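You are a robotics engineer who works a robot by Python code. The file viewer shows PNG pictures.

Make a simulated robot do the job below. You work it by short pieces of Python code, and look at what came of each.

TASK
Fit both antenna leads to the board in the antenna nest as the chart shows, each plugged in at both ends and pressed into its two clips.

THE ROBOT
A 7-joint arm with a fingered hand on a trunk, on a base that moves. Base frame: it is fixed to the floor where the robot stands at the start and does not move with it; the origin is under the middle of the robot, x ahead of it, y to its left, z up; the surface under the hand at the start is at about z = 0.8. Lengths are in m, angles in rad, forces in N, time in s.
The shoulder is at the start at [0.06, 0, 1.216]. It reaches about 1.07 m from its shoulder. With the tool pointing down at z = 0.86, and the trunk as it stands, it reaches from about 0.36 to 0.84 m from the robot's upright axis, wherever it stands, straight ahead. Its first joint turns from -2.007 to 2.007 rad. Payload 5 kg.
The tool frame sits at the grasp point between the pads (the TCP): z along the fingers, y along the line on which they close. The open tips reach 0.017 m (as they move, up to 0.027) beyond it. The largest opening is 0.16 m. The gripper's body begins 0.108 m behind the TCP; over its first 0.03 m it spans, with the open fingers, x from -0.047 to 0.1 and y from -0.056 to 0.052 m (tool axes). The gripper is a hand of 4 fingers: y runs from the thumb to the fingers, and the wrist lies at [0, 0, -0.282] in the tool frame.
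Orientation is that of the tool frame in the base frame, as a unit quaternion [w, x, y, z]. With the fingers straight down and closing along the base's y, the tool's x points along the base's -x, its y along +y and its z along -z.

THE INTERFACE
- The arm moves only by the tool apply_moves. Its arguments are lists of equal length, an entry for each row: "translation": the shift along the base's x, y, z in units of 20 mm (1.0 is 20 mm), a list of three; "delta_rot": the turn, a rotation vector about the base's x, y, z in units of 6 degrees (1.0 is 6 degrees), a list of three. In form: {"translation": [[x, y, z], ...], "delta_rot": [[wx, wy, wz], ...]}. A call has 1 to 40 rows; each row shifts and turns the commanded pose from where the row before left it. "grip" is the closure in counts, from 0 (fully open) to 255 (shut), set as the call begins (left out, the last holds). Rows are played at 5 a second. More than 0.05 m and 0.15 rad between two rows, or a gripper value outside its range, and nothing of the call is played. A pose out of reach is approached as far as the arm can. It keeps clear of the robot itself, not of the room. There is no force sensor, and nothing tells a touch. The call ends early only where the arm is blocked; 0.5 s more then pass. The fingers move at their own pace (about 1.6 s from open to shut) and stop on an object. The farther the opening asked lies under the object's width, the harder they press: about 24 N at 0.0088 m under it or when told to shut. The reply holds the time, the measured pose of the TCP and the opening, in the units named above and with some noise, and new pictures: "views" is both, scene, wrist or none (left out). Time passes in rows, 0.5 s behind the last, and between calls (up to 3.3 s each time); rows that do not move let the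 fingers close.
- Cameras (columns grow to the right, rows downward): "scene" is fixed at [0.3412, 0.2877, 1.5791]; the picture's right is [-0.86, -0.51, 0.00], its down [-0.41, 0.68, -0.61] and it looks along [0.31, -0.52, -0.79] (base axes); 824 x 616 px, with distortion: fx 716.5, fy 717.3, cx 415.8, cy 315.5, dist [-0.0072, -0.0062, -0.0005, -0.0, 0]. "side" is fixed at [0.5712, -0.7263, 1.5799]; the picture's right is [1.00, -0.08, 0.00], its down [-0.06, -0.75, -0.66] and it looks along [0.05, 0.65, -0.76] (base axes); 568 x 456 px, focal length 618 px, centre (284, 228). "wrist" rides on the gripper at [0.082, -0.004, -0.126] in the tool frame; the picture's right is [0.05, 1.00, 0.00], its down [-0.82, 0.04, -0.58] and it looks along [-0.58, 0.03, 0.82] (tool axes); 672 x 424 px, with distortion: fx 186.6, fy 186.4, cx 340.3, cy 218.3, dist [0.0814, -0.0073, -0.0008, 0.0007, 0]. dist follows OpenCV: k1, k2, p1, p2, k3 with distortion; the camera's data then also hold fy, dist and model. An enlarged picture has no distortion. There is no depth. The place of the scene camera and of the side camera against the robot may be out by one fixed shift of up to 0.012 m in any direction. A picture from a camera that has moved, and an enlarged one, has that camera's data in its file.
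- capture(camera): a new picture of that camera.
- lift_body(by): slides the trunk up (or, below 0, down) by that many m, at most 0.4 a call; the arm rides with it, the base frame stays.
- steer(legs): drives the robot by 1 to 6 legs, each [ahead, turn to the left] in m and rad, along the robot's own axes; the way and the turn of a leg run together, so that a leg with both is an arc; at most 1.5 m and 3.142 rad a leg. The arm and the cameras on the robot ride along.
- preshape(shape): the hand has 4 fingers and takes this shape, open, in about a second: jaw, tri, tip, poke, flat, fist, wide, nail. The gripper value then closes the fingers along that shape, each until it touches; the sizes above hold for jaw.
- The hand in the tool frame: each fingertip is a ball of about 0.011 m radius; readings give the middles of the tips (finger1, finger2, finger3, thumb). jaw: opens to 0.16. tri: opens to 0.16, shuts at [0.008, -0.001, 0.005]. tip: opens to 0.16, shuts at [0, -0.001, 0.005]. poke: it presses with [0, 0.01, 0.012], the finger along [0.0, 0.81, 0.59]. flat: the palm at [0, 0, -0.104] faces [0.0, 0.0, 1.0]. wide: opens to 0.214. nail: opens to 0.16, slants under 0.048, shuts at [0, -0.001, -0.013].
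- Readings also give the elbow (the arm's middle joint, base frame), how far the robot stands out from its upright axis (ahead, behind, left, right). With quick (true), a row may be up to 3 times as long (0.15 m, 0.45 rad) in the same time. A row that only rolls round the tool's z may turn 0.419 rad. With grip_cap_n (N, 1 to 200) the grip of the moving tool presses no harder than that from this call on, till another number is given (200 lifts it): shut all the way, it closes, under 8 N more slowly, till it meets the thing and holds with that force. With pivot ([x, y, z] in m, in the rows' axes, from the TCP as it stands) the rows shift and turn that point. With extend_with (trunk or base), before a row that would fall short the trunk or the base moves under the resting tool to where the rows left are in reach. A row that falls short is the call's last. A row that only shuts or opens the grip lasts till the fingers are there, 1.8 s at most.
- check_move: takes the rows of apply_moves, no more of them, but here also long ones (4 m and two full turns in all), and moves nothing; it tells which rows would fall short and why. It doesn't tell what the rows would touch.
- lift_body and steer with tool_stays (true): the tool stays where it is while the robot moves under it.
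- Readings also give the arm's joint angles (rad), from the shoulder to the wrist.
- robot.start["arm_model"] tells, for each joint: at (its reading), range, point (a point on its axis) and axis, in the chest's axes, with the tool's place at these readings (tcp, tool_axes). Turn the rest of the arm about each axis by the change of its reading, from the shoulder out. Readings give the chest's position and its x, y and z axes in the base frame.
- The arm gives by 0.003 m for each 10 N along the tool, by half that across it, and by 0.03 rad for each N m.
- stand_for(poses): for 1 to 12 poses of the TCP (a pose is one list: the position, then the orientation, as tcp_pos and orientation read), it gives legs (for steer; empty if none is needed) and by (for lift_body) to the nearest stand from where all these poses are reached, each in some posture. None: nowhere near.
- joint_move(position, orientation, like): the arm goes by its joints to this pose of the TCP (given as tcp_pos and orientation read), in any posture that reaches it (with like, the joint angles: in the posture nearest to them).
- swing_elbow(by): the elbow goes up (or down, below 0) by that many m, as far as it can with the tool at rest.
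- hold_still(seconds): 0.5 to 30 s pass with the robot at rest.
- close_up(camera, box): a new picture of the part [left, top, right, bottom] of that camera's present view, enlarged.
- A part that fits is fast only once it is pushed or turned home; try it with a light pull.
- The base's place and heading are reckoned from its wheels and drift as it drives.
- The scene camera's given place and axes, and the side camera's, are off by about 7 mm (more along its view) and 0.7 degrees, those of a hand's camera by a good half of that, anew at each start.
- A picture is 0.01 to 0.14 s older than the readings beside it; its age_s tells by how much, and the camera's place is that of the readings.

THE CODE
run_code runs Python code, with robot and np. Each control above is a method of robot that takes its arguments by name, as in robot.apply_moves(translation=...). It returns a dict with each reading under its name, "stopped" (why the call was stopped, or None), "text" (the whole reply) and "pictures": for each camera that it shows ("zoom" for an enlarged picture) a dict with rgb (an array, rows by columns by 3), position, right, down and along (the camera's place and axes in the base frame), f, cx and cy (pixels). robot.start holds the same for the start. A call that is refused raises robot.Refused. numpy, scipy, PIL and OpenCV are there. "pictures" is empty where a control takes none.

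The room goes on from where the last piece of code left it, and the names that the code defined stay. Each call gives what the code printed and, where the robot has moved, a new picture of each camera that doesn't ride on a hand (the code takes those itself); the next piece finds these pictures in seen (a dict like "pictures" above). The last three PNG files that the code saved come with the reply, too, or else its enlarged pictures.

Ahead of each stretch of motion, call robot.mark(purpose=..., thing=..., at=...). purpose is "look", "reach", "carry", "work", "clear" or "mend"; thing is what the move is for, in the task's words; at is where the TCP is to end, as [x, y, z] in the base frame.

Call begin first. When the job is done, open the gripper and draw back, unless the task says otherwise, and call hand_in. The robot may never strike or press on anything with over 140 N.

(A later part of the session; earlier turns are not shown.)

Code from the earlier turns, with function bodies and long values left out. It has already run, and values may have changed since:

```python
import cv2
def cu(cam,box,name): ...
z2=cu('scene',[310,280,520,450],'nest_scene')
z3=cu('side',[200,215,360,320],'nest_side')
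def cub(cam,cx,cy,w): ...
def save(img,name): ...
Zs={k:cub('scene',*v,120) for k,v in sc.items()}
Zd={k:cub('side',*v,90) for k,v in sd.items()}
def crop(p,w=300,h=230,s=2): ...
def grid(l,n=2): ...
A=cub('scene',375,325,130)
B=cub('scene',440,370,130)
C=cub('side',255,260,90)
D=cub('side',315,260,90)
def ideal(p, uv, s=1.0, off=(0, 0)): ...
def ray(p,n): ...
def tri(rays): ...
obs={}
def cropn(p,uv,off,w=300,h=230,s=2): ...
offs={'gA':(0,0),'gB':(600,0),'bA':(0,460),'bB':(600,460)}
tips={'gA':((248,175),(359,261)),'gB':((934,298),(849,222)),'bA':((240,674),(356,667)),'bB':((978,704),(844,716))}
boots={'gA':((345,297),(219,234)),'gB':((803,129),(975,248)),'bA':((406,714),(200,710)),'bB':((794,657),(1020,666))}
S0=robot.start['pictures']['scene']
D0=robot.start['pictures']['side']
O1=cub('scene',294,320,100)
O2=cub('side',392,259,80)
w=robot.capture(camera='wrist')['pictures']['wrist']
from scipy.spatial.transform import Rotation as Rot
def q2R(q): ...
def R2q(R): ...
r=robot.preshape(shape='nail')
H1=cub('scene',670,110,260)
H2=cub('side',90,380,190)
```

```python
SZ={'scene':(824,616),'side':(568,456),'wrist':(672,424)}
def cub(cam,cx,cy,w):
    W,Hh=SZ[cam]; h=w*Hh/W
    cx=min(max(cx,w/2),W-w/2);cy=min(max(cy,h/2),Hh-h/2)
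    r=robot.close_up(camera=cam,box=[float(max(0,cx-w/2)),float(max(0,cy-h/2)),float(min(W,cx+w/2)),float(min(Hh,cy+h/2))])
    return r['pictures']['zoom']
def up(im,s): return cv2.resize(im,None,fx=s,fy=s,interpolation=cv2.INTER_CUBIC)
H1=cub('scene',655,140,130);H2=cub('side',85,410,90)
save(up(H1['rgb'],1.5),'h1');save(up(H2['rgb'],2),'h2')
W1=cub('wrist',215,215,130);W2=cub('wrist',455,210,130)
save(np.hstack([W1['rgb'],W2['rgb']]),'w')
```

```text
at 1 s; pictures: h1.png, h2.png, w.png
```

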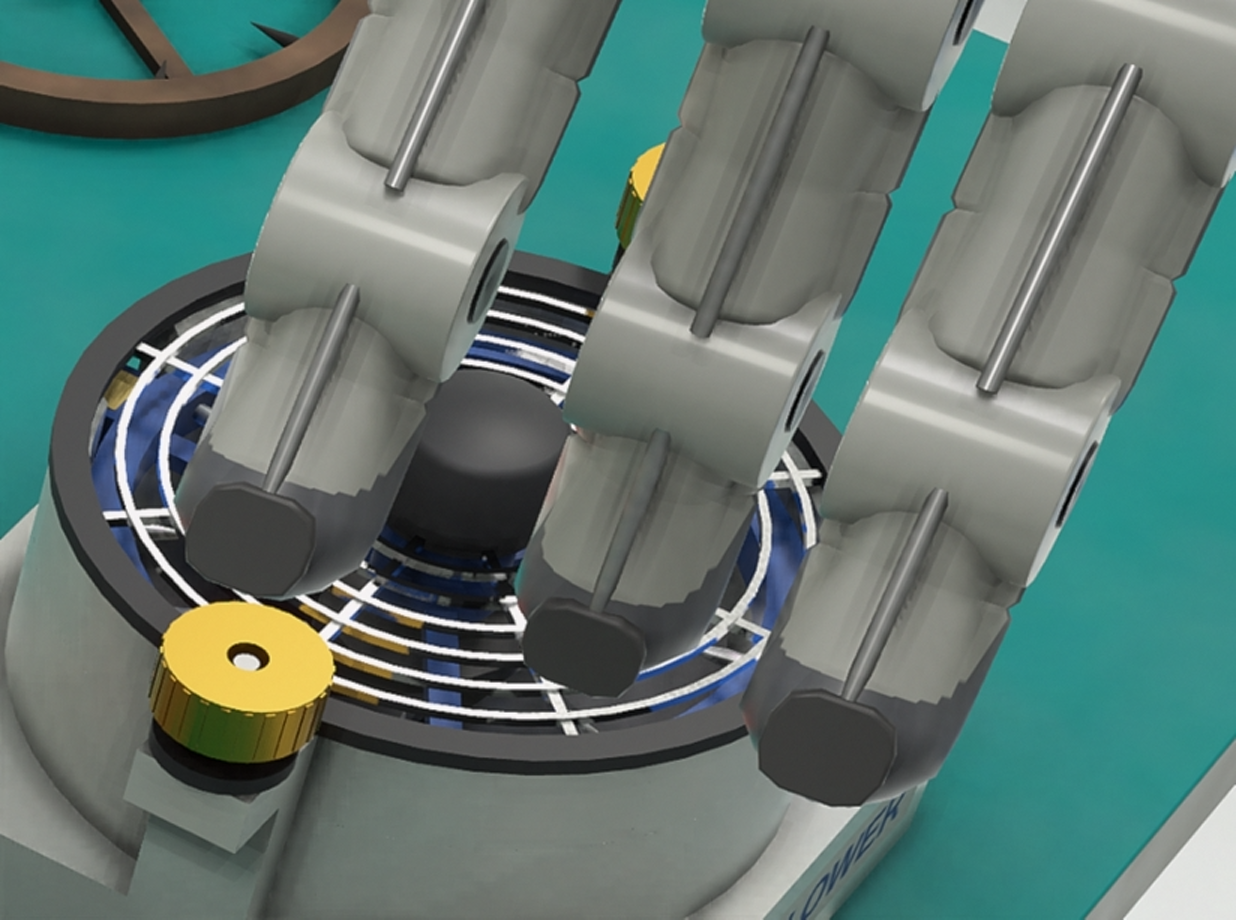

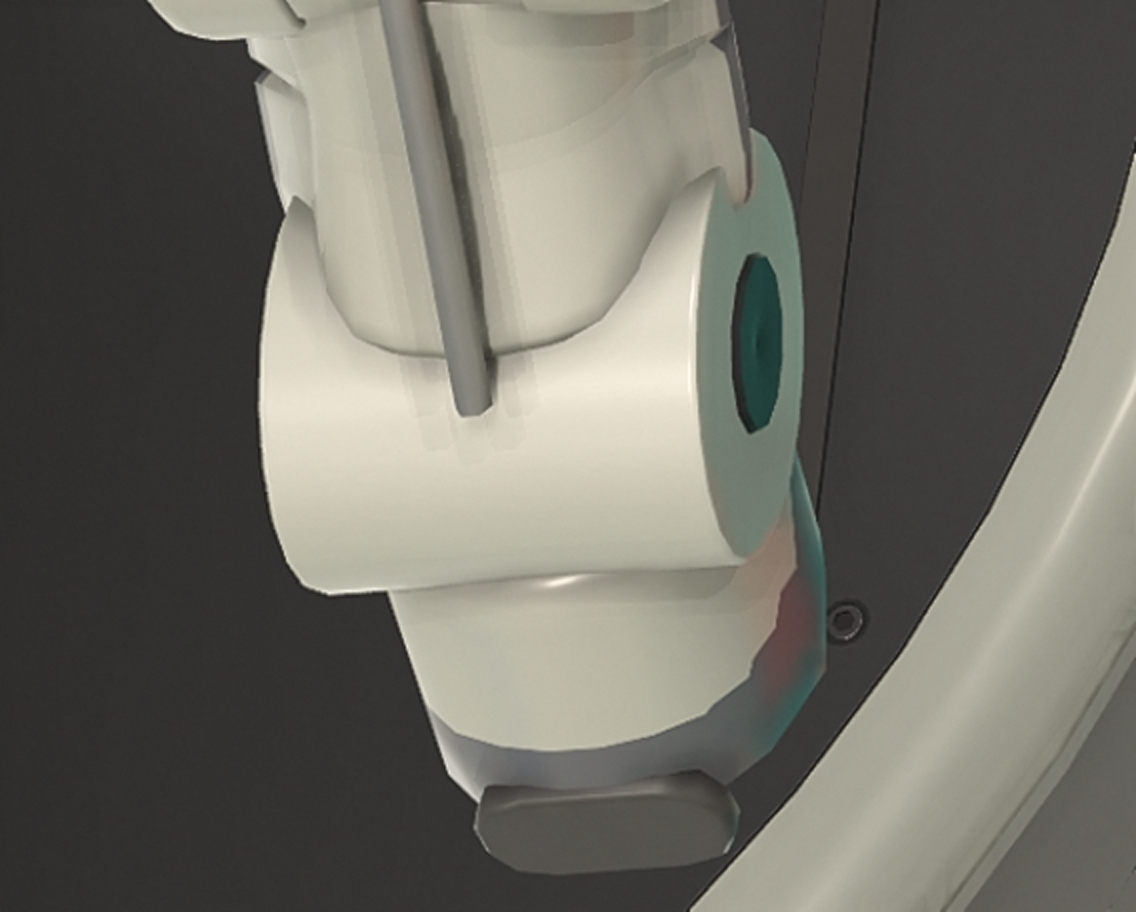

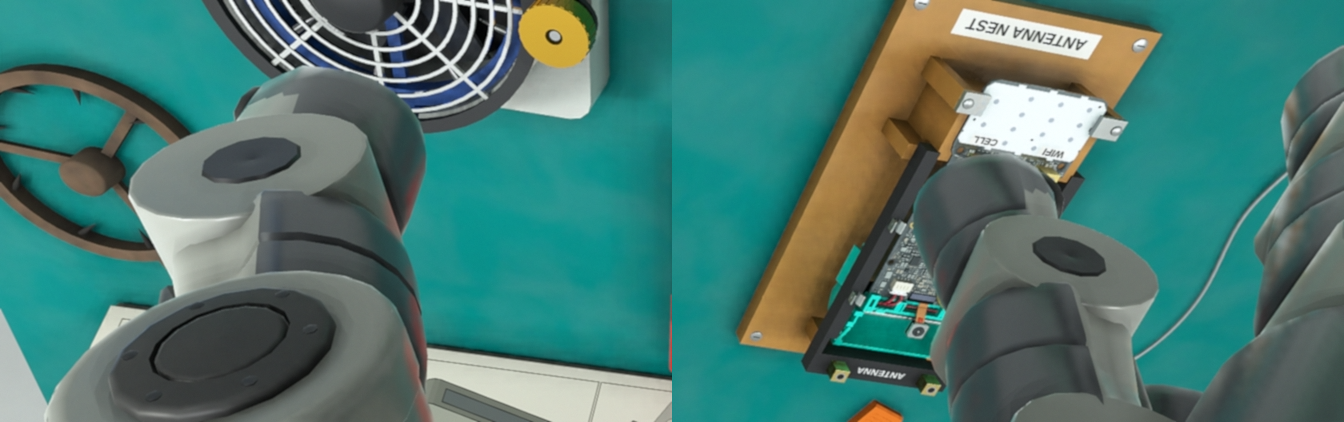

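```python
from scipy.optimize import least_squares
AM=robot.start['arm_model']
q0=np.array(AM['at']);PT=np.array(AM['point']);AX=np.array(AM['axis']);AX/=np.linalg.norm(AX,axis=1)[:,None]
RNG=np.array(AM['range']);R0=np.array(AM['tool_axes']).T;T0=np.array(AM['tcp'])
def fk(q,chest=np.array([0,0,1.2165])):
    R=np.eye(3);t=np.zeros(3);pts=[]
    for i in range(7):
        pts.append(R@PT[i]+t+chest)
        Ri=Rot.from_rotvec(AX[i]*(q[i]-q0[i])).as_matrix()
        t=t+R@(PT[i]-Ri@PT[i]);R=R@Ri
    return R@T0+t+chest,R@R0,np.array(pts)
def ik(p,R,qi,chest=np.array([0,0,1.2165]),w=0.003):
    def f(q):
        pp,RR,_=fk(q,chest)
        return np.r_[(pp-p),0.3*Rot.from_matrix(RR@R.T).as_rotvec(),w*(q-qi)]
    s=least_squares(f,np.clip(qi,RNG[:,0]+1e-3,RNG[:,1]-1e-3),bounds=(RNG[:,0],RNG[:,1]))
    return s.x,np.linalg.norm(s.fun[:6])
Z=np.array([0,0,1.])
def unit(v): v=np.array(v,float);return v/np.linalg.norm(v)
def az(a): return np.array([np.cos(np.radians(a)),np.sin(np.radians(a)),0])
def toolR(azim,tilt,camup):
    # tool z leans toward azimuth azim by tilt deg from straight down
    h=az(azim);t=np.radians(tilt)
    z=np.sin(t)*h-np.cos(t)*Z; x=(np.cos(t)*h+np.sin(t)*Z)*(1 if camup else -1)
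    return np.c_[x,np.cross(z,x),z]
def follow(poses,q,n=12):
    p,R,_=fk(q)
    for name,p1,R1 in poses:
        rv=Rot.from_matrix(R1@R.T).as_rotvec();worst=0
        for s in np.linspace(0,1,n+1)[1:]:
            q,e=ik(p+(np.array(p1)-p)*s,Rot.from_rotvec(rv*s).as_matrix()@R,q);worst=max(worst,e)
        p,R=np.array(p1),R1
        print(name,'turn %.0f'%np.degrees(np.linalg.norm(rv)),'err %.4f'%worst,q.round(2),'elbow',fk(q)[2][3].round(2))
    return q
for cup in (True,False):
  print('camera up at pickup',cup)
  for first in ('A','B'):
    print(' first',first)
    if first=='A':
        seq=[('mid',[0.6,-0.35,1.0],toolR(-80 if cup else 0,0,cup)),('bA',[0.752,-0.303,0.81],toolR(12,40,cup)),('mid',[0.72,-0.25,0.9],toolR(-40,0,cup)),('antB',[0.694,-0.189,0.86],toolR(80,50,not cup)),
             ('bB',[0.52,-0.33,0.81],toolR(-145,40,cup)),('cell',[0.564,-0.16,0.86],toolR(80,50,not cup))]
    else:
        seq=[('bB',[0.48,-0.359,0.81],toolR(-168,40,cup)),('cell',[0.564,-0.16,0.86],toolR(80,50,not cup)),('bA',[0.74,-0.29,0.81],toolR(-25,40,cup)),('antB',[0.694,-0.189,0.86],toolR(80,50,not cup))]
    follow(seq,q0.copy())
```

```text
camera up at pickup True
 first A
mid turn 100 err 0.1133 [ 1.26  0.91  1.05  1.85 -1.57  1.02 -3.  ] elbow [ 0.19 -0.29  1.44]
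bA turn 98 err 0.1100 [ 0.96  1.26  0.56  1.41 -2.67 -0.2  -3.  ] elbow [ 0.3 -0.3  1.3]
mid turn 65 err 0.0000 [ 0.18  1.1  -0.35  1.1  -2.45 -1.18 -1.1 ] elbow [ 0.41 -0.08  1.36]
antB turn 77 err 0.0000 [ 0.6   1.37  0.02  0.87 -1.86 -1.69 -0.24] elbow [ 0.38 -0.22  1.25]
bB turn 98 err 0.0000 [-0.13  1.44 -0.85  1.26 -2.42 -1.31  0.81] elbow [0.45 0.02 1.24]
cell turn 98 err 0.0000 [ 0.64  1.1  -0.05  1.51 -1.88 -1.44 -0.67] elbow [ 0.35 -0.22  1.36]
 first B
bB turn 42 err 0.0000 [ 0.52  1.29  0.06  1.11 -0.98  1.61 -2.49] elbow [ 0.39 -0.19  1.29]
cell turn 108 err 0.0853 [ 1.56  1.82  1.43  1.83 -1.57  1.28 -3.  ] elbow [ 0.1  -0.37  1.12]
bA turn 112 err 0.0987 [ 0.77  1.16  0.49  1.64 -2.57  0.49 -2.73] elbow [ 0.34 -0.24  1.34]
antB turn 112 err 0.1238 [ 1.31  1.82  1.53  1.5  -1.57  1.27 -3.  ] elbow [ 0.2  -0.35  1.12]
camera up at pickup False
 first A
mid turn 0 err 0.0000 [ 0.76  0.78  0.29  1.4  -0.56  1.16 -2.31] elbow [ 0.28 -0.2   1.46]
bA turn 42 err 0.0000 [ 1.05  1.33  0.71  1.41 -0.39  0.19 -2.46] elbow [ 0.27 -0.32  1.28]
mid turn 65 err 0.0000 [ 0.35  1.07 -0.02  1.1  -0.29  1.15 -1.56] elbow [ 0.4  -0.12  1.37]
antB turn 77 err 0.0000 [ 0.65  1.37  0.14  0.87  0.16  1.64 -1.21] elbow [ 0.37 -0.23  1.25]
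bB turn 98 err 0.0000 [-0.08  1.39 -0.75  1.26 -0.12  1.29  0.15] elbow [0.45 0.   1.26]
cell turn 98 err 0.0000 [ 0.81  1.11  0.19  1.51  0.27  1.32 -1.34] elbow [ 0.32 -0.26  1.36]
 first B
bB turn 169 err 0.0000 [ 0.27  1.33 -0.42  1.11 -0.47  1.53  0.43] elbow [ 0.43 -0.12  1.27]
cell turn 108 err 0.0000 [ 1.07  1.2   0.56  1.51 -0.08  1.19 -1.04] elbow [ 0.26 -0.32  1.33]
bA turn 112 err 0.0000 [ 0.21  1.09 -0.24  1.64 -0.23 -0.33 -0.96] elbow [ 0.41 -0.08  1.36]
antB turn 112 err 0.0000 [ 0.77  1.41  0.41  0.87 -0.08  1.57 -1.08] elbow [ 0.35 -0.26  1.24]
at 1 s; pictures: none, as the robot has not moved
```

```python
LOG=[]
ST={'r':r}
def pose(r=None):
    r=r or ST['r']; return np.array(r['tcp_pos']),q2R(r['orientation'])
def show(r):
    print('t',r['time'],'stopped',r['stopped'],'tcp',r['tcp_pos'],'q',r['orientation'],'open',r['opening'],'\n tips',r['fingertips'],'\n joints',r['joint angles'],'chest',r['chest position'])
def rows_for(wps,p0,R0_,vmax=0.035,wmax=0.11,nmin=2,ease=True):
    # wps: list of (p,R); piecewise path, corners rounded by smoothing, eased at both ends
    P=[np.array(p0)]+[np.array(w[0],float) for w in wps];Rs=[R0_]+[w[1] for w in wps]
    rv=[Rot.from_matrix(Rs[i+1]@Rs[i].T).as_rotvec() for i in range(len(wps))]
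    L=np.array([max(np.linalg.norm(P[i+1]-P[i])/vmax,np.linalg.norm(rv[i])/wmax,1e-6) for i in range(len(wps))])
    cum=np.r_[0,np.cumsum(L)];tot=cum[-1]
    n=max(nmin,int(np.ceil(tot+(2 if ease and tot>2 else 0))))
    wt=np.ones(n)
    if ease and n>=5: wt[0]=wt[-1]=0.33;wt[1]=wt[-2]=0.67
    s=np.r_[0,np.cumsum(wt)]/wt.sum()*tot
    ps=[];rs=[]
    for x in s:
        i=min(np.searchsorted(cum,x,side='right')-1,len(wps)-1);u=(x-cum[i])/L[i]
        ps.append(P[i]+(P[i+1]-P[i])*u);rs.append(Rot.from_rotvec(rv[i]*u).as_matrix()@Rs[i])
    T=[((ps[i+1]-ps[i])/0.02).tolist() for i in range(n)]
    W=[(Rot.from_matrix(rs[i+1]@rs[i].T).as_rotvec()/np.radians(6)).tolist() for i in range(n)]
    return T,W
def go(wps,grip=None,cap=None,vmax=0.035,wmax=0.11,nmin=2,check=False,pre=0,post=0,quiet=False):
    p,R=pose()
    T,W=rows_for(wps,p,R,vmax,wmax,nmin)
    T=[[0,0,0]]*pre+T+[[0,0,0]]*post;W=[[0,0,0]]*pre+W+[[0,0,0]]*post
    if check:
        c=robot.check_move(translation=T,delta_rot=W);print(len(T),'rows:',c['text']);return c
    kw={}
    if grip is not None: kw['grip']=grip
    if cap is not None: kw['grip_cap_n']=cap
    for i in range(0,len(T),40):
        r=robot.apply_moves(translation=T[i:i+40],delta_rot=W[i:i+40],**kw);ST['r']=r;LOG.append(r)
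        if r['stopped']: break
    if not quiet: show(r)
    pp,RR=pose();print(' err mm',((pp-wps[-1][0])*1000).round(1),'deg',np.degrees(Rot.from_matrix(RR@wps[-1][1].T).as_rotvec()).round(2))
    return r
Rg=toolR(12,0,False)
go([([0.748,-0.304,0.875],Rg)],check=True)
robot.mark(purpose='reach',thing='black lead plug',at=[0.755,-0.302,0.80])
r=go([([0.748,-0.304,0.875],Rg)],grip=226)
w=robot.capture(camera='wrist');print(w['text']);w=w['pictures']['wrist']
save(up(w['rgb'],2),'w')
```

```text
14 rows: every row is in reach
fingertips at the last pose, as now bent (base frame): [[0.693, -0.191, 0.889], [0.729, -0.217, 0.868], [0.751, -0.178, 0.889], [0.767, -0.396, 0.872]]
t 4.3 stopped None tcp [0.7465, -0.3066, 0.8743] q [0.001, -0.104, 0.995, 0.001] open 0.0174 
 tips [[0.0298, 0.1229, -0.0131], [-0.0001, 0.0193, -0.0124], [-0.0293, 0.1222, -0.0123], [-0.0001, -0.0223, -0.014]] 
 joints [0.522, 1.283, 0.272, 0.756, -0.661, 1.333, -2.47] chest [-0.0002, -0.0004, 1.2165]
 err mm [-1.5 -2.6 -0.7] deg [ 0.13 -0.1  -0.07]
taken
at 4 s; pictures: scene, side, w.png
```

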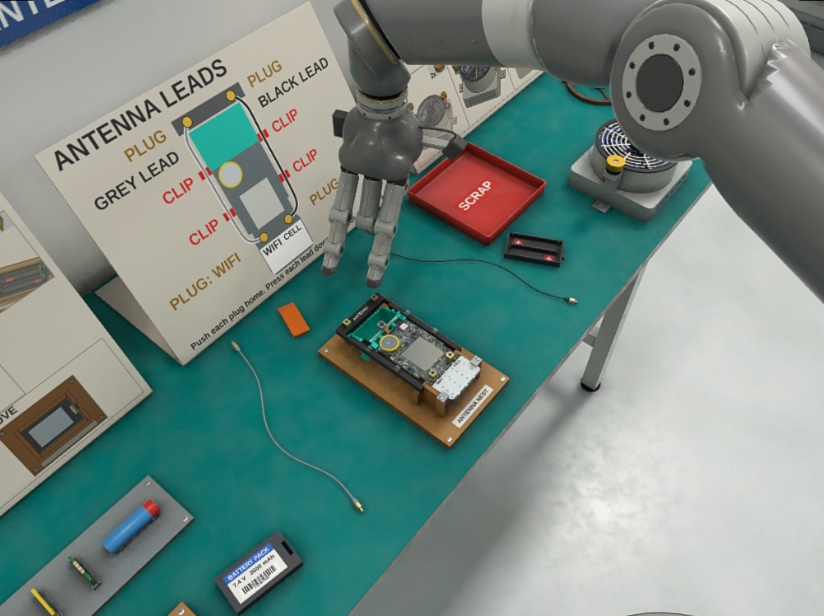

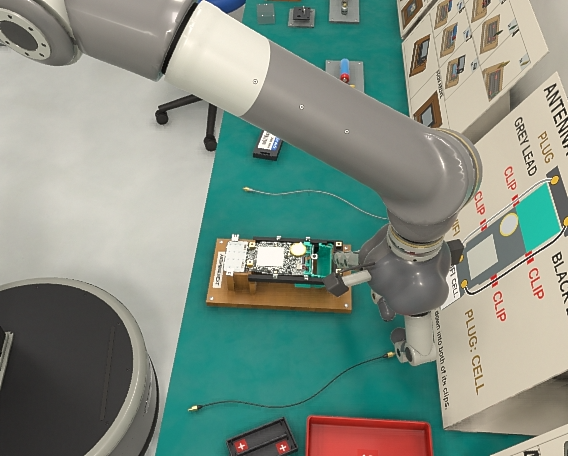

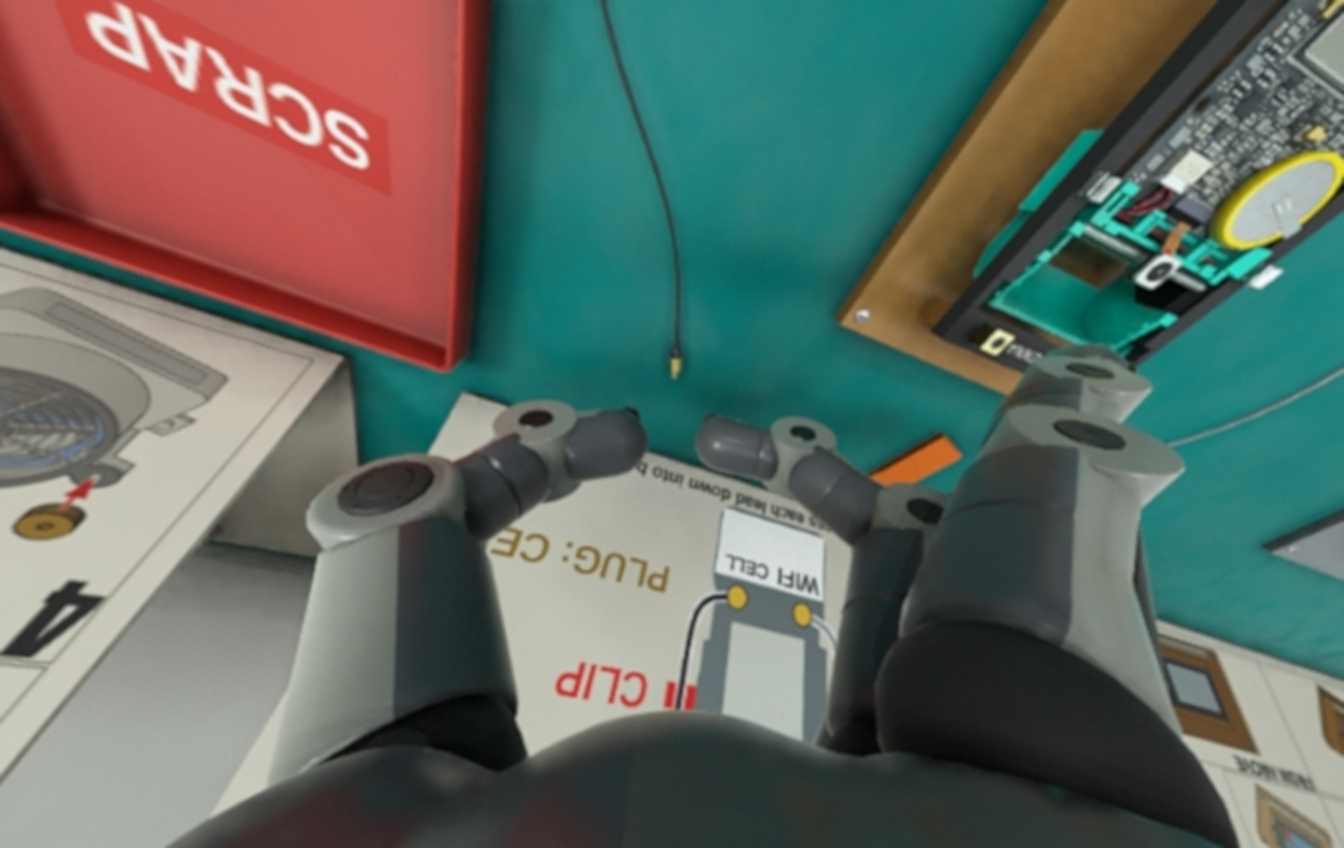

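```python
V1={}
V1['pose']=ST['r']
V1['tips']=cub('wrist',336,205,112)
V1['side']=cub('side',400,335,90)
V1['scene']=cub('scene',365,250,130)
save(up(V1['tips']['rgb'],2),'w');save(up(V1['side']['rgb'],2),'h2');save(up(V1['scene']['rgb'],1.5),'h1')
print({a:b for a,b in V1['tips'].items() if a!='rgb'})
```

```text
{'position': array([ 0.6676, -0.3294,  1.0001]), 'right': array([-0.2569,  0.9665,  0.0025]), 'down': array([0.7881, 0.2079, 0.5795]), 'along': array([ 0.5595,  0.1508, -0.815 ]), 'f': 1120.2, 'cx': 361.5, 'cy': 290.1, 'age_s': 0.022}
at 4 s; pictures: w.png, h2.png, h1.png
```

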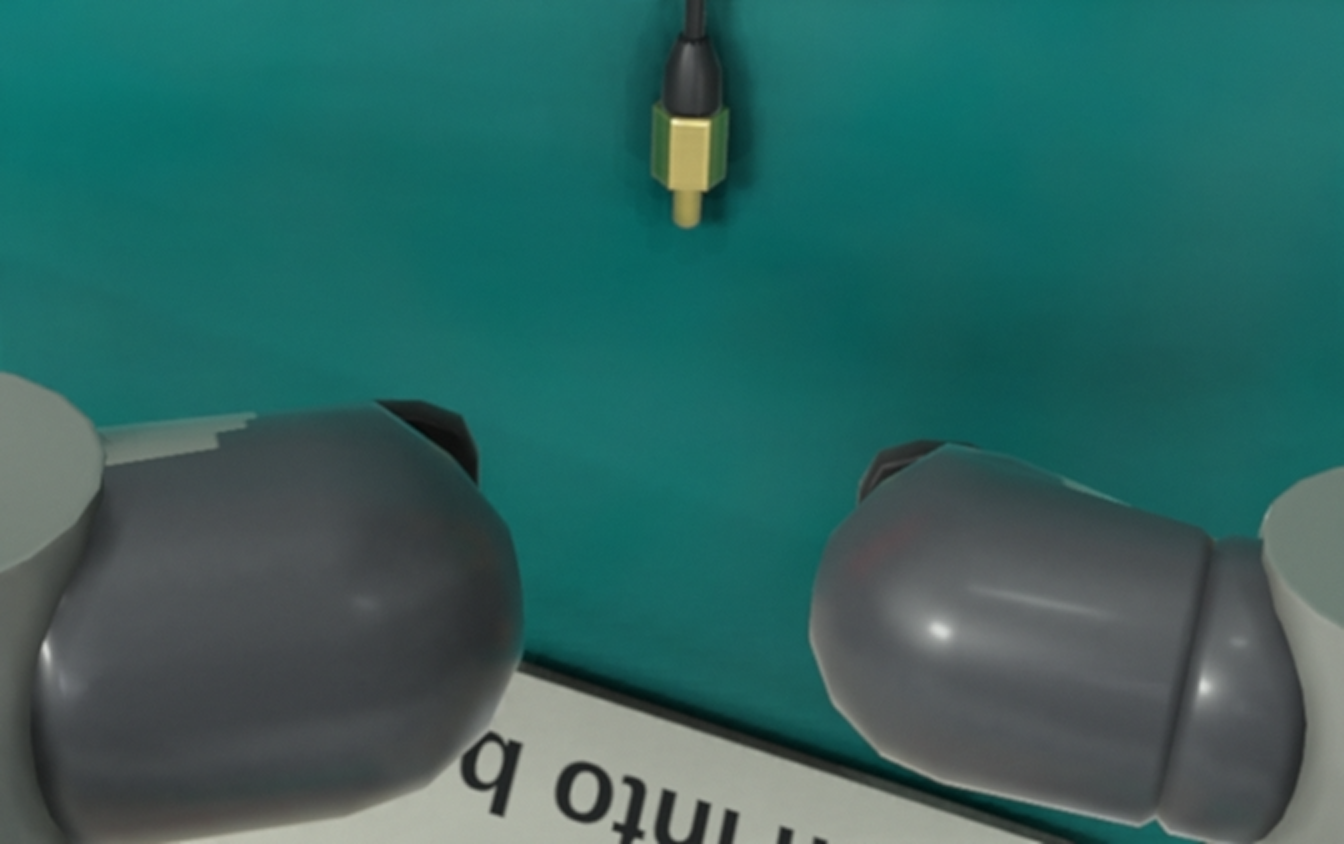

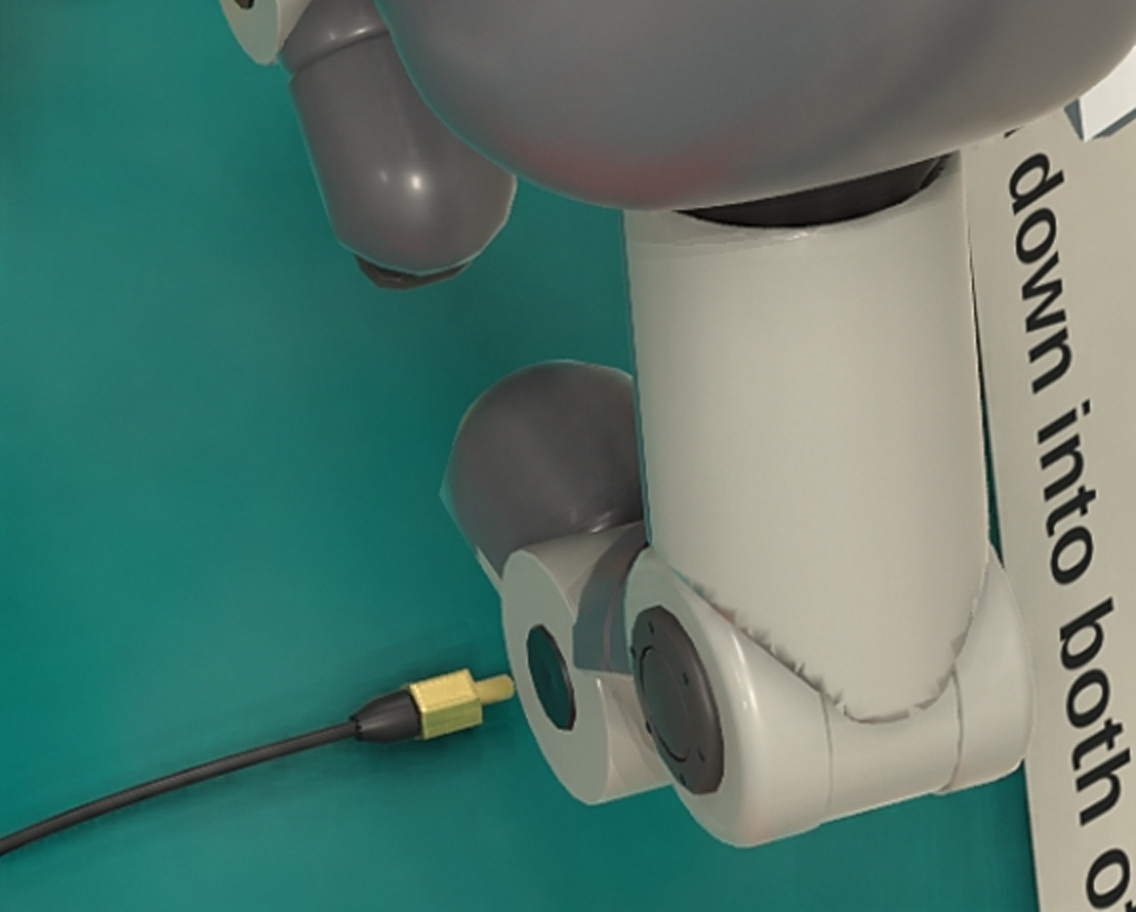

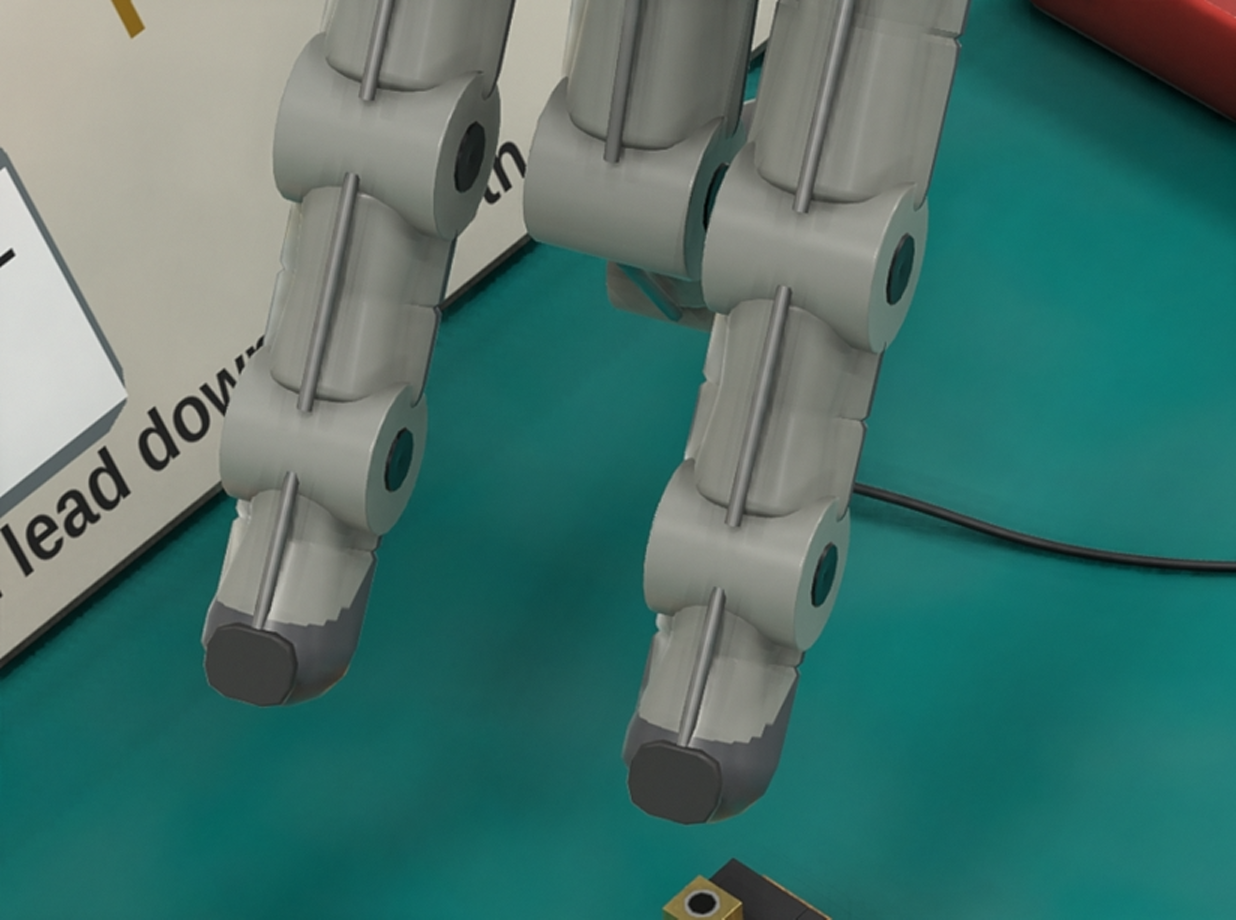

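```python
V1['a']=cub('wrist',470,160,130);V1['b']=cub('wrist',590,110,150);V1['c']=cub('wrist',225,180,130)
save(up(V1['a']['rgb'],2),'a');save(up(V1['b']['rgb'],2),'b');save(up(W2['rgb'],2),'c')
for k in 'abc': print({a:b for a,b in V1[k].items() if a!='rgb'})
print({a:b for a,b in W2.items() if a!='rgb'})
print({a:b for a,b in W1.items() if a!='rgb'})
```

```text
{'position': array([ 0.6676, -0.3294,  1.0001]), 'right': array([-0.2569,  0.9665,  0.0025]), 'down': array([0.7881, 0.2079, 0.5795]), 'along': array([ 0.5595,  0.1508, -0.815 ]), 'f': 981.0, 'cx': -305.9, 'cy': 506.5, 'age_s': 0.022}
{'position': array([ 0.6676, -0.3294,  1.0001]), 'right': array([-0.2569,  0.9665,  0.0025]), 'down': array([0.7881, 0.2079, 0.5795]), 'along': array([ 0.5595,  0.1508, -0.815 ]), 'f': 882.2, 'cx': -705.3, 'cy': 671.0, 'age_s': 0.022}
{'position': array([ 0.6676, -0.3294,  1.0001]), 'right': array([-0.2569,  0.9665,  0.0025]), 'down': array([0.7881, 0.2079, 0.5795]), 'along': array([ 0.5595,  0.1508, -0.815 ]), 'f': 979.2, 'cx': 911.5, 'cy': 408.3, 'age_s': 0.022}
{'position': array([ 0.352 , -0.4267,  1.2371]), 'right': array([-0.0525,  0.9987,  0.0004]), 'down': array([0.8153, 0.0427, 0.5775]), 'along': array([ 0.5767,  0.0307, -0.8164]), 'f': 970.0, 'cx': -230.7, 'cy': 253.5, 'age_s': 0.04}
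{'position': array([ 0.352 , -0.4267,  1.2371]), 'right': array([-0.0525,  0.9987,  0.0004]), 'down': array([0.8153, 0.0427, 0.5775]), 'along': array([ 0.5767,  0.0307, -0.8164]), 'f': 971.8, 'cx': 955.8, 'cy': 227.7, 'age_s': 0.04}
at 4 s; pictures: a.png, b.png, c.png
```

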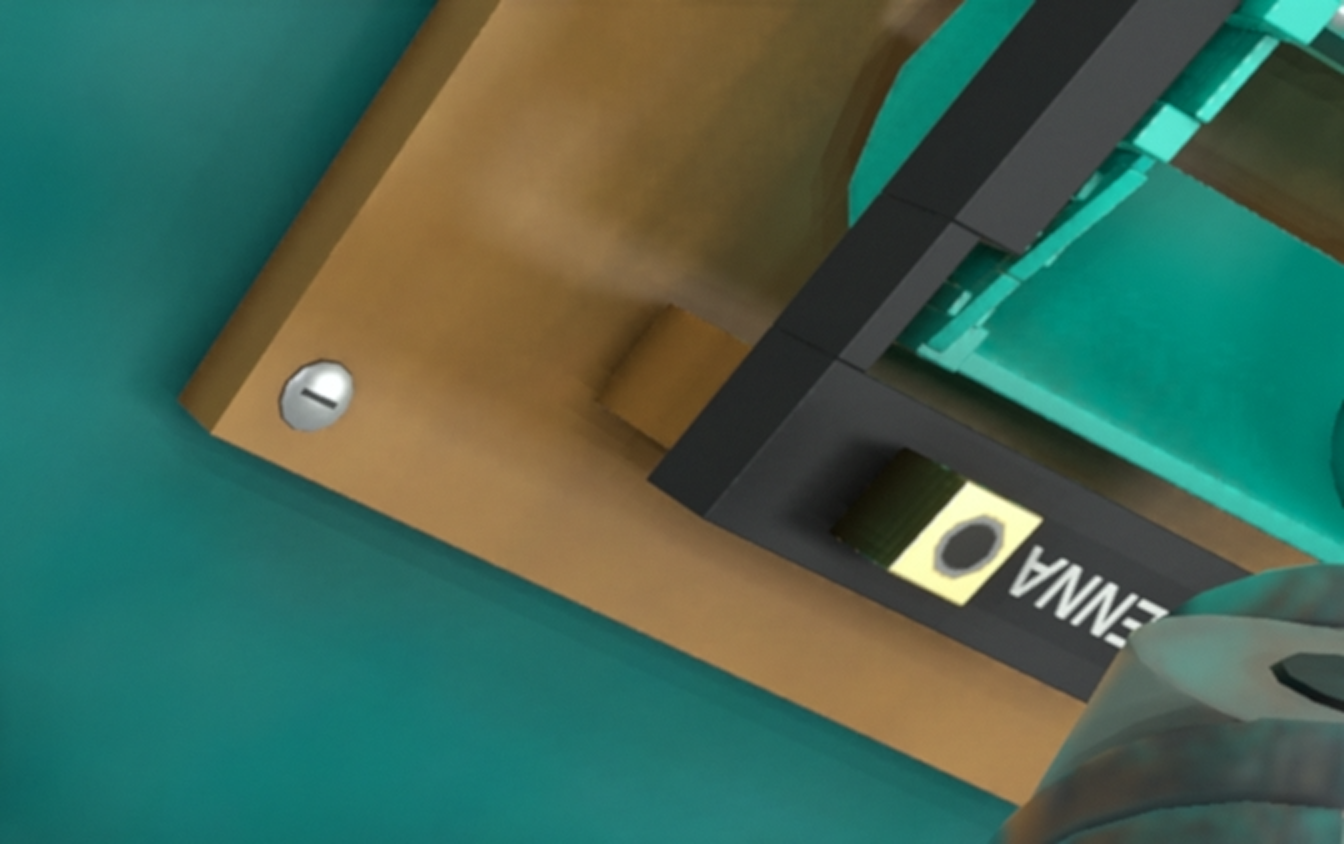

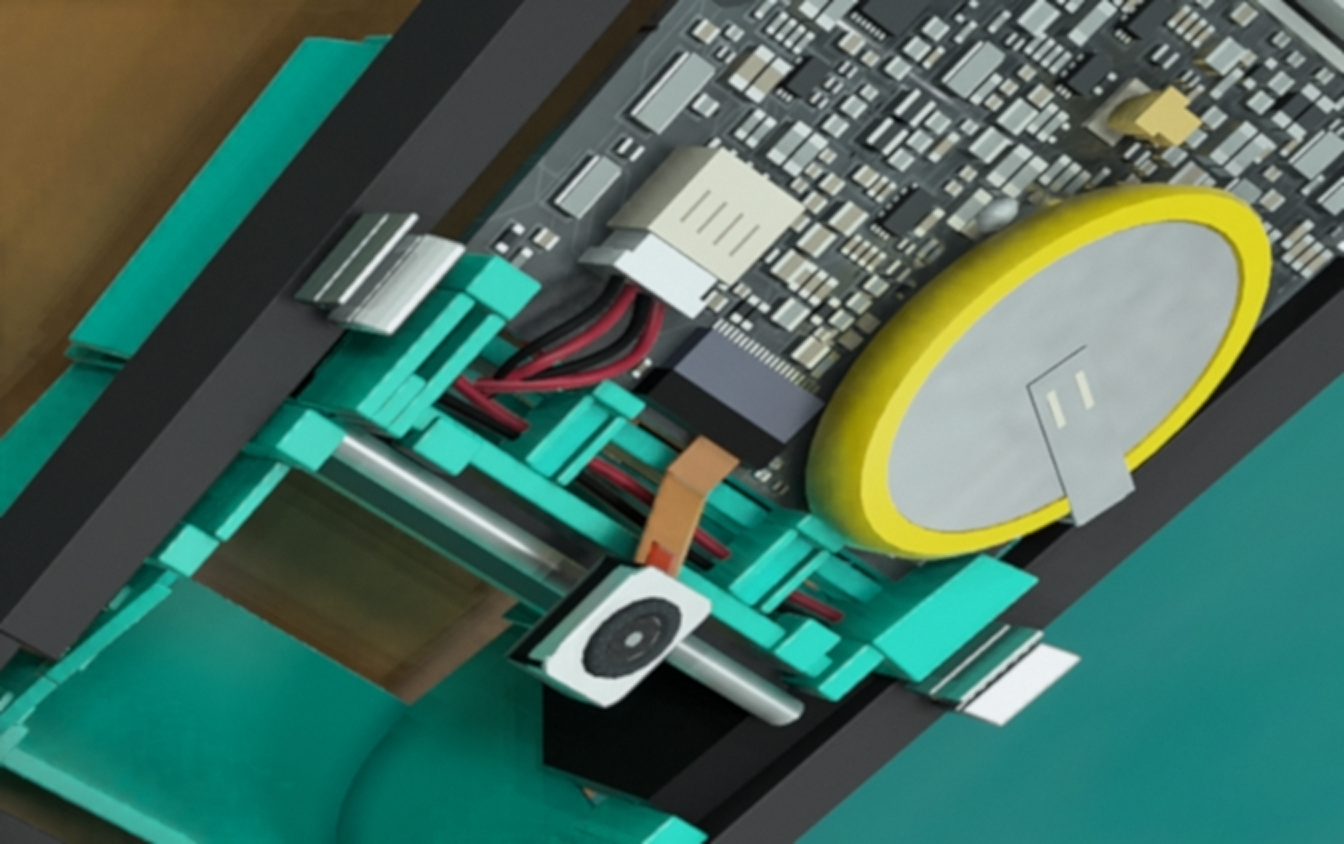

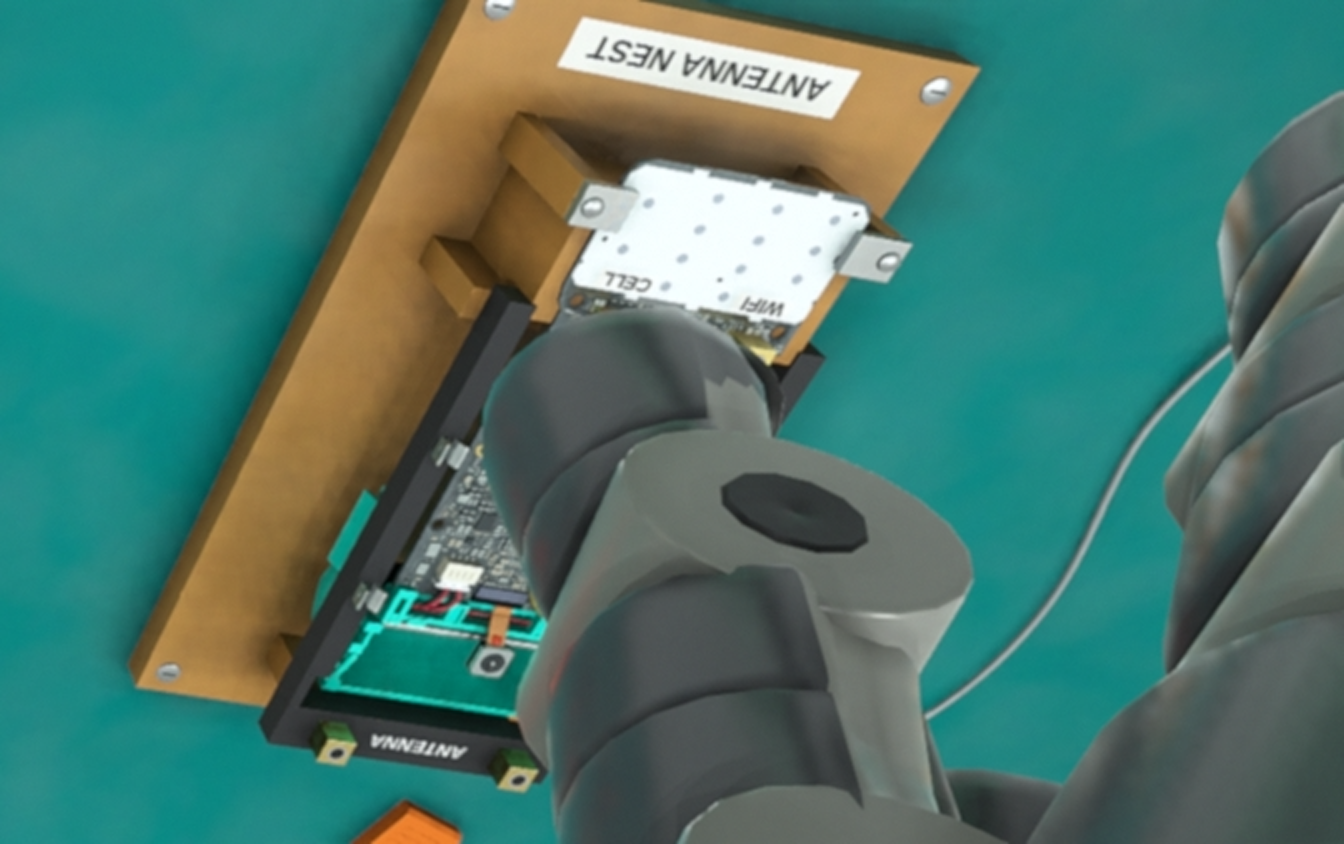

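```python
OBS=[]  # (point, cam, pic, normalised xy, sigma)
def ob(name,cam,p,uv,s=1.0,off=(0,0),sig=1.0):
    OBS.append((name,cam,{k:np.array(p[k]) for k in('position','right','down','along')},ideal(p,uv,s,off),sig/p['f']))
for k,(a,b) in obs.items():
    sg=3.0 if k.startswith('clip') else (1.5 if '_' in k else 1.0)
    OBS.append((k,'scene',S0,a,sg/4500));OBS.append((k,'side',D0,b,sg/3900))
for k,uv in dict(scrGnear=(534,573),scrBnear=(727,355)).items(): ob(k,'scene',z2,uv)
for k,uv in dict(scrGnear=(75,138),scrBnear=(41,338),scrBfar=(521,362)).items(): ob(k,'side',z3,uv)
ob('antB','wrist',V1['a'],(968,546),2);ob('scrBfar','wrist',V1['a'],(318,397),2,sig=2);ob('cam','wrist',V1['b'],(634,638),2)
ob('bA_tip','wrist',V1['tips'],(687,222),2,sig=2);ob('bA_boot','wrist',V1['tips'],(694,38),2,sig=2)
for k,uv in dict(antB=(337,753),antG=(518,780),cam=(492,662),clampB=(593,206),clampG=(888,262),dot1=(719,280),dot2=(604,239),dot3=(856,214),scrBfar=(168,672),scrBnear=(499,7),scrGnear=(935,90)).items(): ob(k,'wrist',W2,uv,2)
ob('knob','wrist',W1,(554,36));ob('knob','scene',H1,(245,660),1.5,sig=2)
CAL={c:np.zeros(6) for c in('scene','side','wrist')};PTS={}
def campose(cam,p,cal=None):
    c=(cal or CAL)[cam];R=np.c_[p['right'],p['down'],p['along']]
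    U,_,Vt=np.linalg.svd(R);R=U@Vt
    return np.array(p['position'])+R@c[:3],R@Rot.from_rotvec(c[3:]).as_matrix()
def cray(cam,p,n):
    o,R=campose(cam,p);return o,unit(R@np.r_[n,1])
TOOLOBS=[]  # (cam,pic,base point,normalised,sigma)
def bundle():
    names=sorted({o[0] for o in OBS})
    for n in names:
        if n not in PTS: PTS[n]=tri([cray(o[1],o[2],o[3]) for o in OBS if o[0]==n])[0]
    x0=np.r_[np.concatenate([CAL[c] for c in CAL]),np.concatenate([PTS[n] for n in names])]
    def un(x): return {c:x[6*i:6*i+6] for i,c in enumerate(CAL)},{n:x[18+3*i:21+3*i] for i,n in enumerate(names)}
    def f(x):
        cal,P=un(x);res=[]
        for n,cam,p,m,sg in OBS:
            o,R=campose(cam,p,cal);v=R.T@(P[n]-o)
            s2=np.hypot(sg,0.0008) if cam=='wrist' else sg
            res+=list((v[:2]/v[2]-m)/s2)
        for cam,p,X,m,sg in TOOLOBS:
            o,R=campose(cam,p,cal);v=R.T@(X-o);res+=list((v[:2]/v[2]-m)/sg)
        for c in cal:
            k=0.6 if c=='wrist' else 1.3
            res+=list(cal[c][:3]/(0.007*k))+list(cal[c][3:]/(0.01*k))
        for g in (['antG','antB'],['wifi','cell'],['scrGfar','scrBfar','scrGnear','scrBnear'],['dot1','dot2','dot3'],['clampG','clampB']):
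            for a in g[1:]: res.append((P[a][2]-P[g[0]][2])/0.0002)
        g=['gA_boot','gB_boot','bA_boot','bB_boot']
        for a in g[1:]: res.append((P[a][2]-P[g[0]][2])/0.0003)
        return np.array(res)
    s=least_squares(f,x0,x_scale=0.001,loss='soft_l1')
    cal,P=un(s.x);CAL.update(cal);PTS.update(P)
    cov=np.linalg.inv(s.jac.T@s.jac);sd=np.sqrt(np.diag(cov))
    print('rms',np.sqrt(np.mean(s.fun**2)))
    for i,c in enumerate(CAL): print(c,CAL[c],'sd',sd[6*i:6*i+6])
    for i,o in enumerate(OBS):
        if np.abs(s.fun[2*i:2*i+2]).max()>2.5: print('  big',o[0],o[1],s.fun[2*i:2*i+2])
    return {n:sd[18+3*i:21+3*i] for i,n in enumerate(names)}
sd=bundle()
for n in PTS: print(n,PTS[n],sd[n])
def proj(cam,p,X,s=1.0):
    o,R=campose(cam,p);v=(np.atleast_2d(X)-o)@R
    return (np.c_[v[:,0]/v[:,2]*p['f']+p['cx'],v[:,1]/v[:,2]*p['f']+p['cy']]+0.5)*s-0.5
p,R=pose(V1['pose'])
print(proj('wrist',V1['tips'],p+np.array(V1['pose']['fingertips'])@R.T,2))
```

```text
rms 0.26546423104318106
scene [ 0.0002 -0.0024  0.0084  0.0048  0.0013 -0.0087] sd [0.0038 0.005  0.004  0.0037 0.0031 0.0032]
side [ 0.0005  0.0016 -0.0008  0.0002 -0.0052 -0.0039] sd [0.0046 0.0043 0.005  0.0027 0.0035 0.0033]
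wrist [ 0.0036 -0.0003 -0.0013 -0.0041  0.0017  0.0023] sd [0.0044 0.0035 0.0039 0.0021 0.0022 0.0039]
antB [ 0.6913 -0.1926  0.8577] [0.0034 0.004  0.004 ]
antG [ 0.6985 -0.1412  0.8577] [0.0034 0.0039 0.004 ]
bA_boot [ 0.742  -0.3077  0.8064] [0.0036 0.0042 0.0041]
bA_tip [ 0.7603 -0.3036  0.8061] [0.0037 0.0042 0.0041]
bB_boot [ 0.4901 -0.3622  0.8064] [0.0036 0.0042 0.0041]
bB_tip [ 0.4718 -0.3663  0.8063] [0.0036 0.0042 0.0041]
cam [ 0.6591 -0.1612  0.8571] [0.0034 0.0039 0.004 ]
cell [ 0.563  -0.1656  0.8578] [0.0033 0.0039 0.004 ]
clampB [ 0.5325 -0.1805  0.8533] [0.0033 0.0039 0.004 ]
clampG [ 0.5425 -0.1094  0.8533] [0.0033 0.0038 0.004 ]
clipB1 [ 0.6432 -0.1962  0.8537] [0.0034 0.004  0.0041]
clipB2 [ 0.5988 -0.1902  0.8537] [0.0034 0.004  0.0041]
clipG1 [ 0.6533 -0.1243  0.8537] [0.0034 0.0039 0.0041]
clipG2 [ 0.6089 -0.1182  0.8538] [0.0033 0.0039 0.0041]
dot1 [ 0.5506 -0.1427  0.8495] [0.0033 0.0039 0.004 ]
dot2 [ 0.5418 -0.1727  0.8495] [0.0033 0.0039 0.004 ]
dot3 [ 0.5328 -0.1193  0.8495] [0.0033 0.0038 0.004 ]
gA_boot [ 0.8154 -0.0587  0.8064] [0.0036 0.0039 0.0041]
gA_tip [ 0.8328 -0.065   0.8062] [0.0036 0.0039 0.0041]
gB_boot [0.5741 0.0319 0.8065] [0.0033 0.0037 0.0041]
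gB_tip [0.5567 0.0384 0.8066] [0.0033 0.0036 0.0042]
knob [ 0.5163 -0.5688  0.8894] [0.004  0.0046 0.0043]
ring [ 0.599  -0.1806  0.8498] [0.0034 0.0039 0.004 ]
scrBfar [ 0.7022 -0.2232  0.8137] [0.0035 0.004  0.0041]
scrBnear [ 0.5023 -0.1957  0.8137] [0.0034 0.0039 0.0041]
scrGfar [ 0.7173 -0.1146  0.8137] [0.0034 0.0039 0.0041]
scrGnear [ 0.5175 -0.0869  0.8136] [0.0033 0.0038 0.0041]
wifi [ 0.5676 -0.132   0.8578] [0.0033 0.0038 0.004 ]
[[2866.6753  262.3779]
 [ 990.2977  608.2994]
 [2354.8341  987.1865]
 [ 327.4531  597.6283]]
at 4 s; pictures: none, as the robot has not moved
```

```python
def tipsw(r):
    p,R=pose(r);return p+np.array(r['fingertips'])@R.T
def sphere_outline(cam,pic,X,rad,s):
    o,R=campose(cam,pic);d=X-o;D=np.linalg.norm(d);d/=D
    a=unit(np.cross(d,[0.3,0.2,0.9]));b=np.cross(d,a);t=np.linspace(0,2*np.pi,60)
    c=X-d*rad*rad/D;rr=rad*np.sqrt(1-(rad/D)**2)
    return proj(cam,pic,c+rr*(np.outer(np.cos(t),a)+np.outer(np.sin(t),b)),s)
def ovtips(cam,pic,r,s):
    im=up(pic['rgb'],s).copy()
    for X,rad in zip(tipsw(r),(0.011,0.011,0.011,0.013)):
        cv2.polylines(im,[sphere_outline(cam,pic,X,rad,s).round().astype(np.int32)],True,(255,255,0),1,cv2.LINE_AA)
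    return im
save(ovtips('wrist',V1['tips'],V1['pose'],2),'a');save(ovtips('side',V1['side'],V1['pose'],2),'b');save(ovtips('scene',V1['scene'],V1['pose'],1.5),'c')
```

```text
at 4 s; pictures: a.png, b.png, c.png
```

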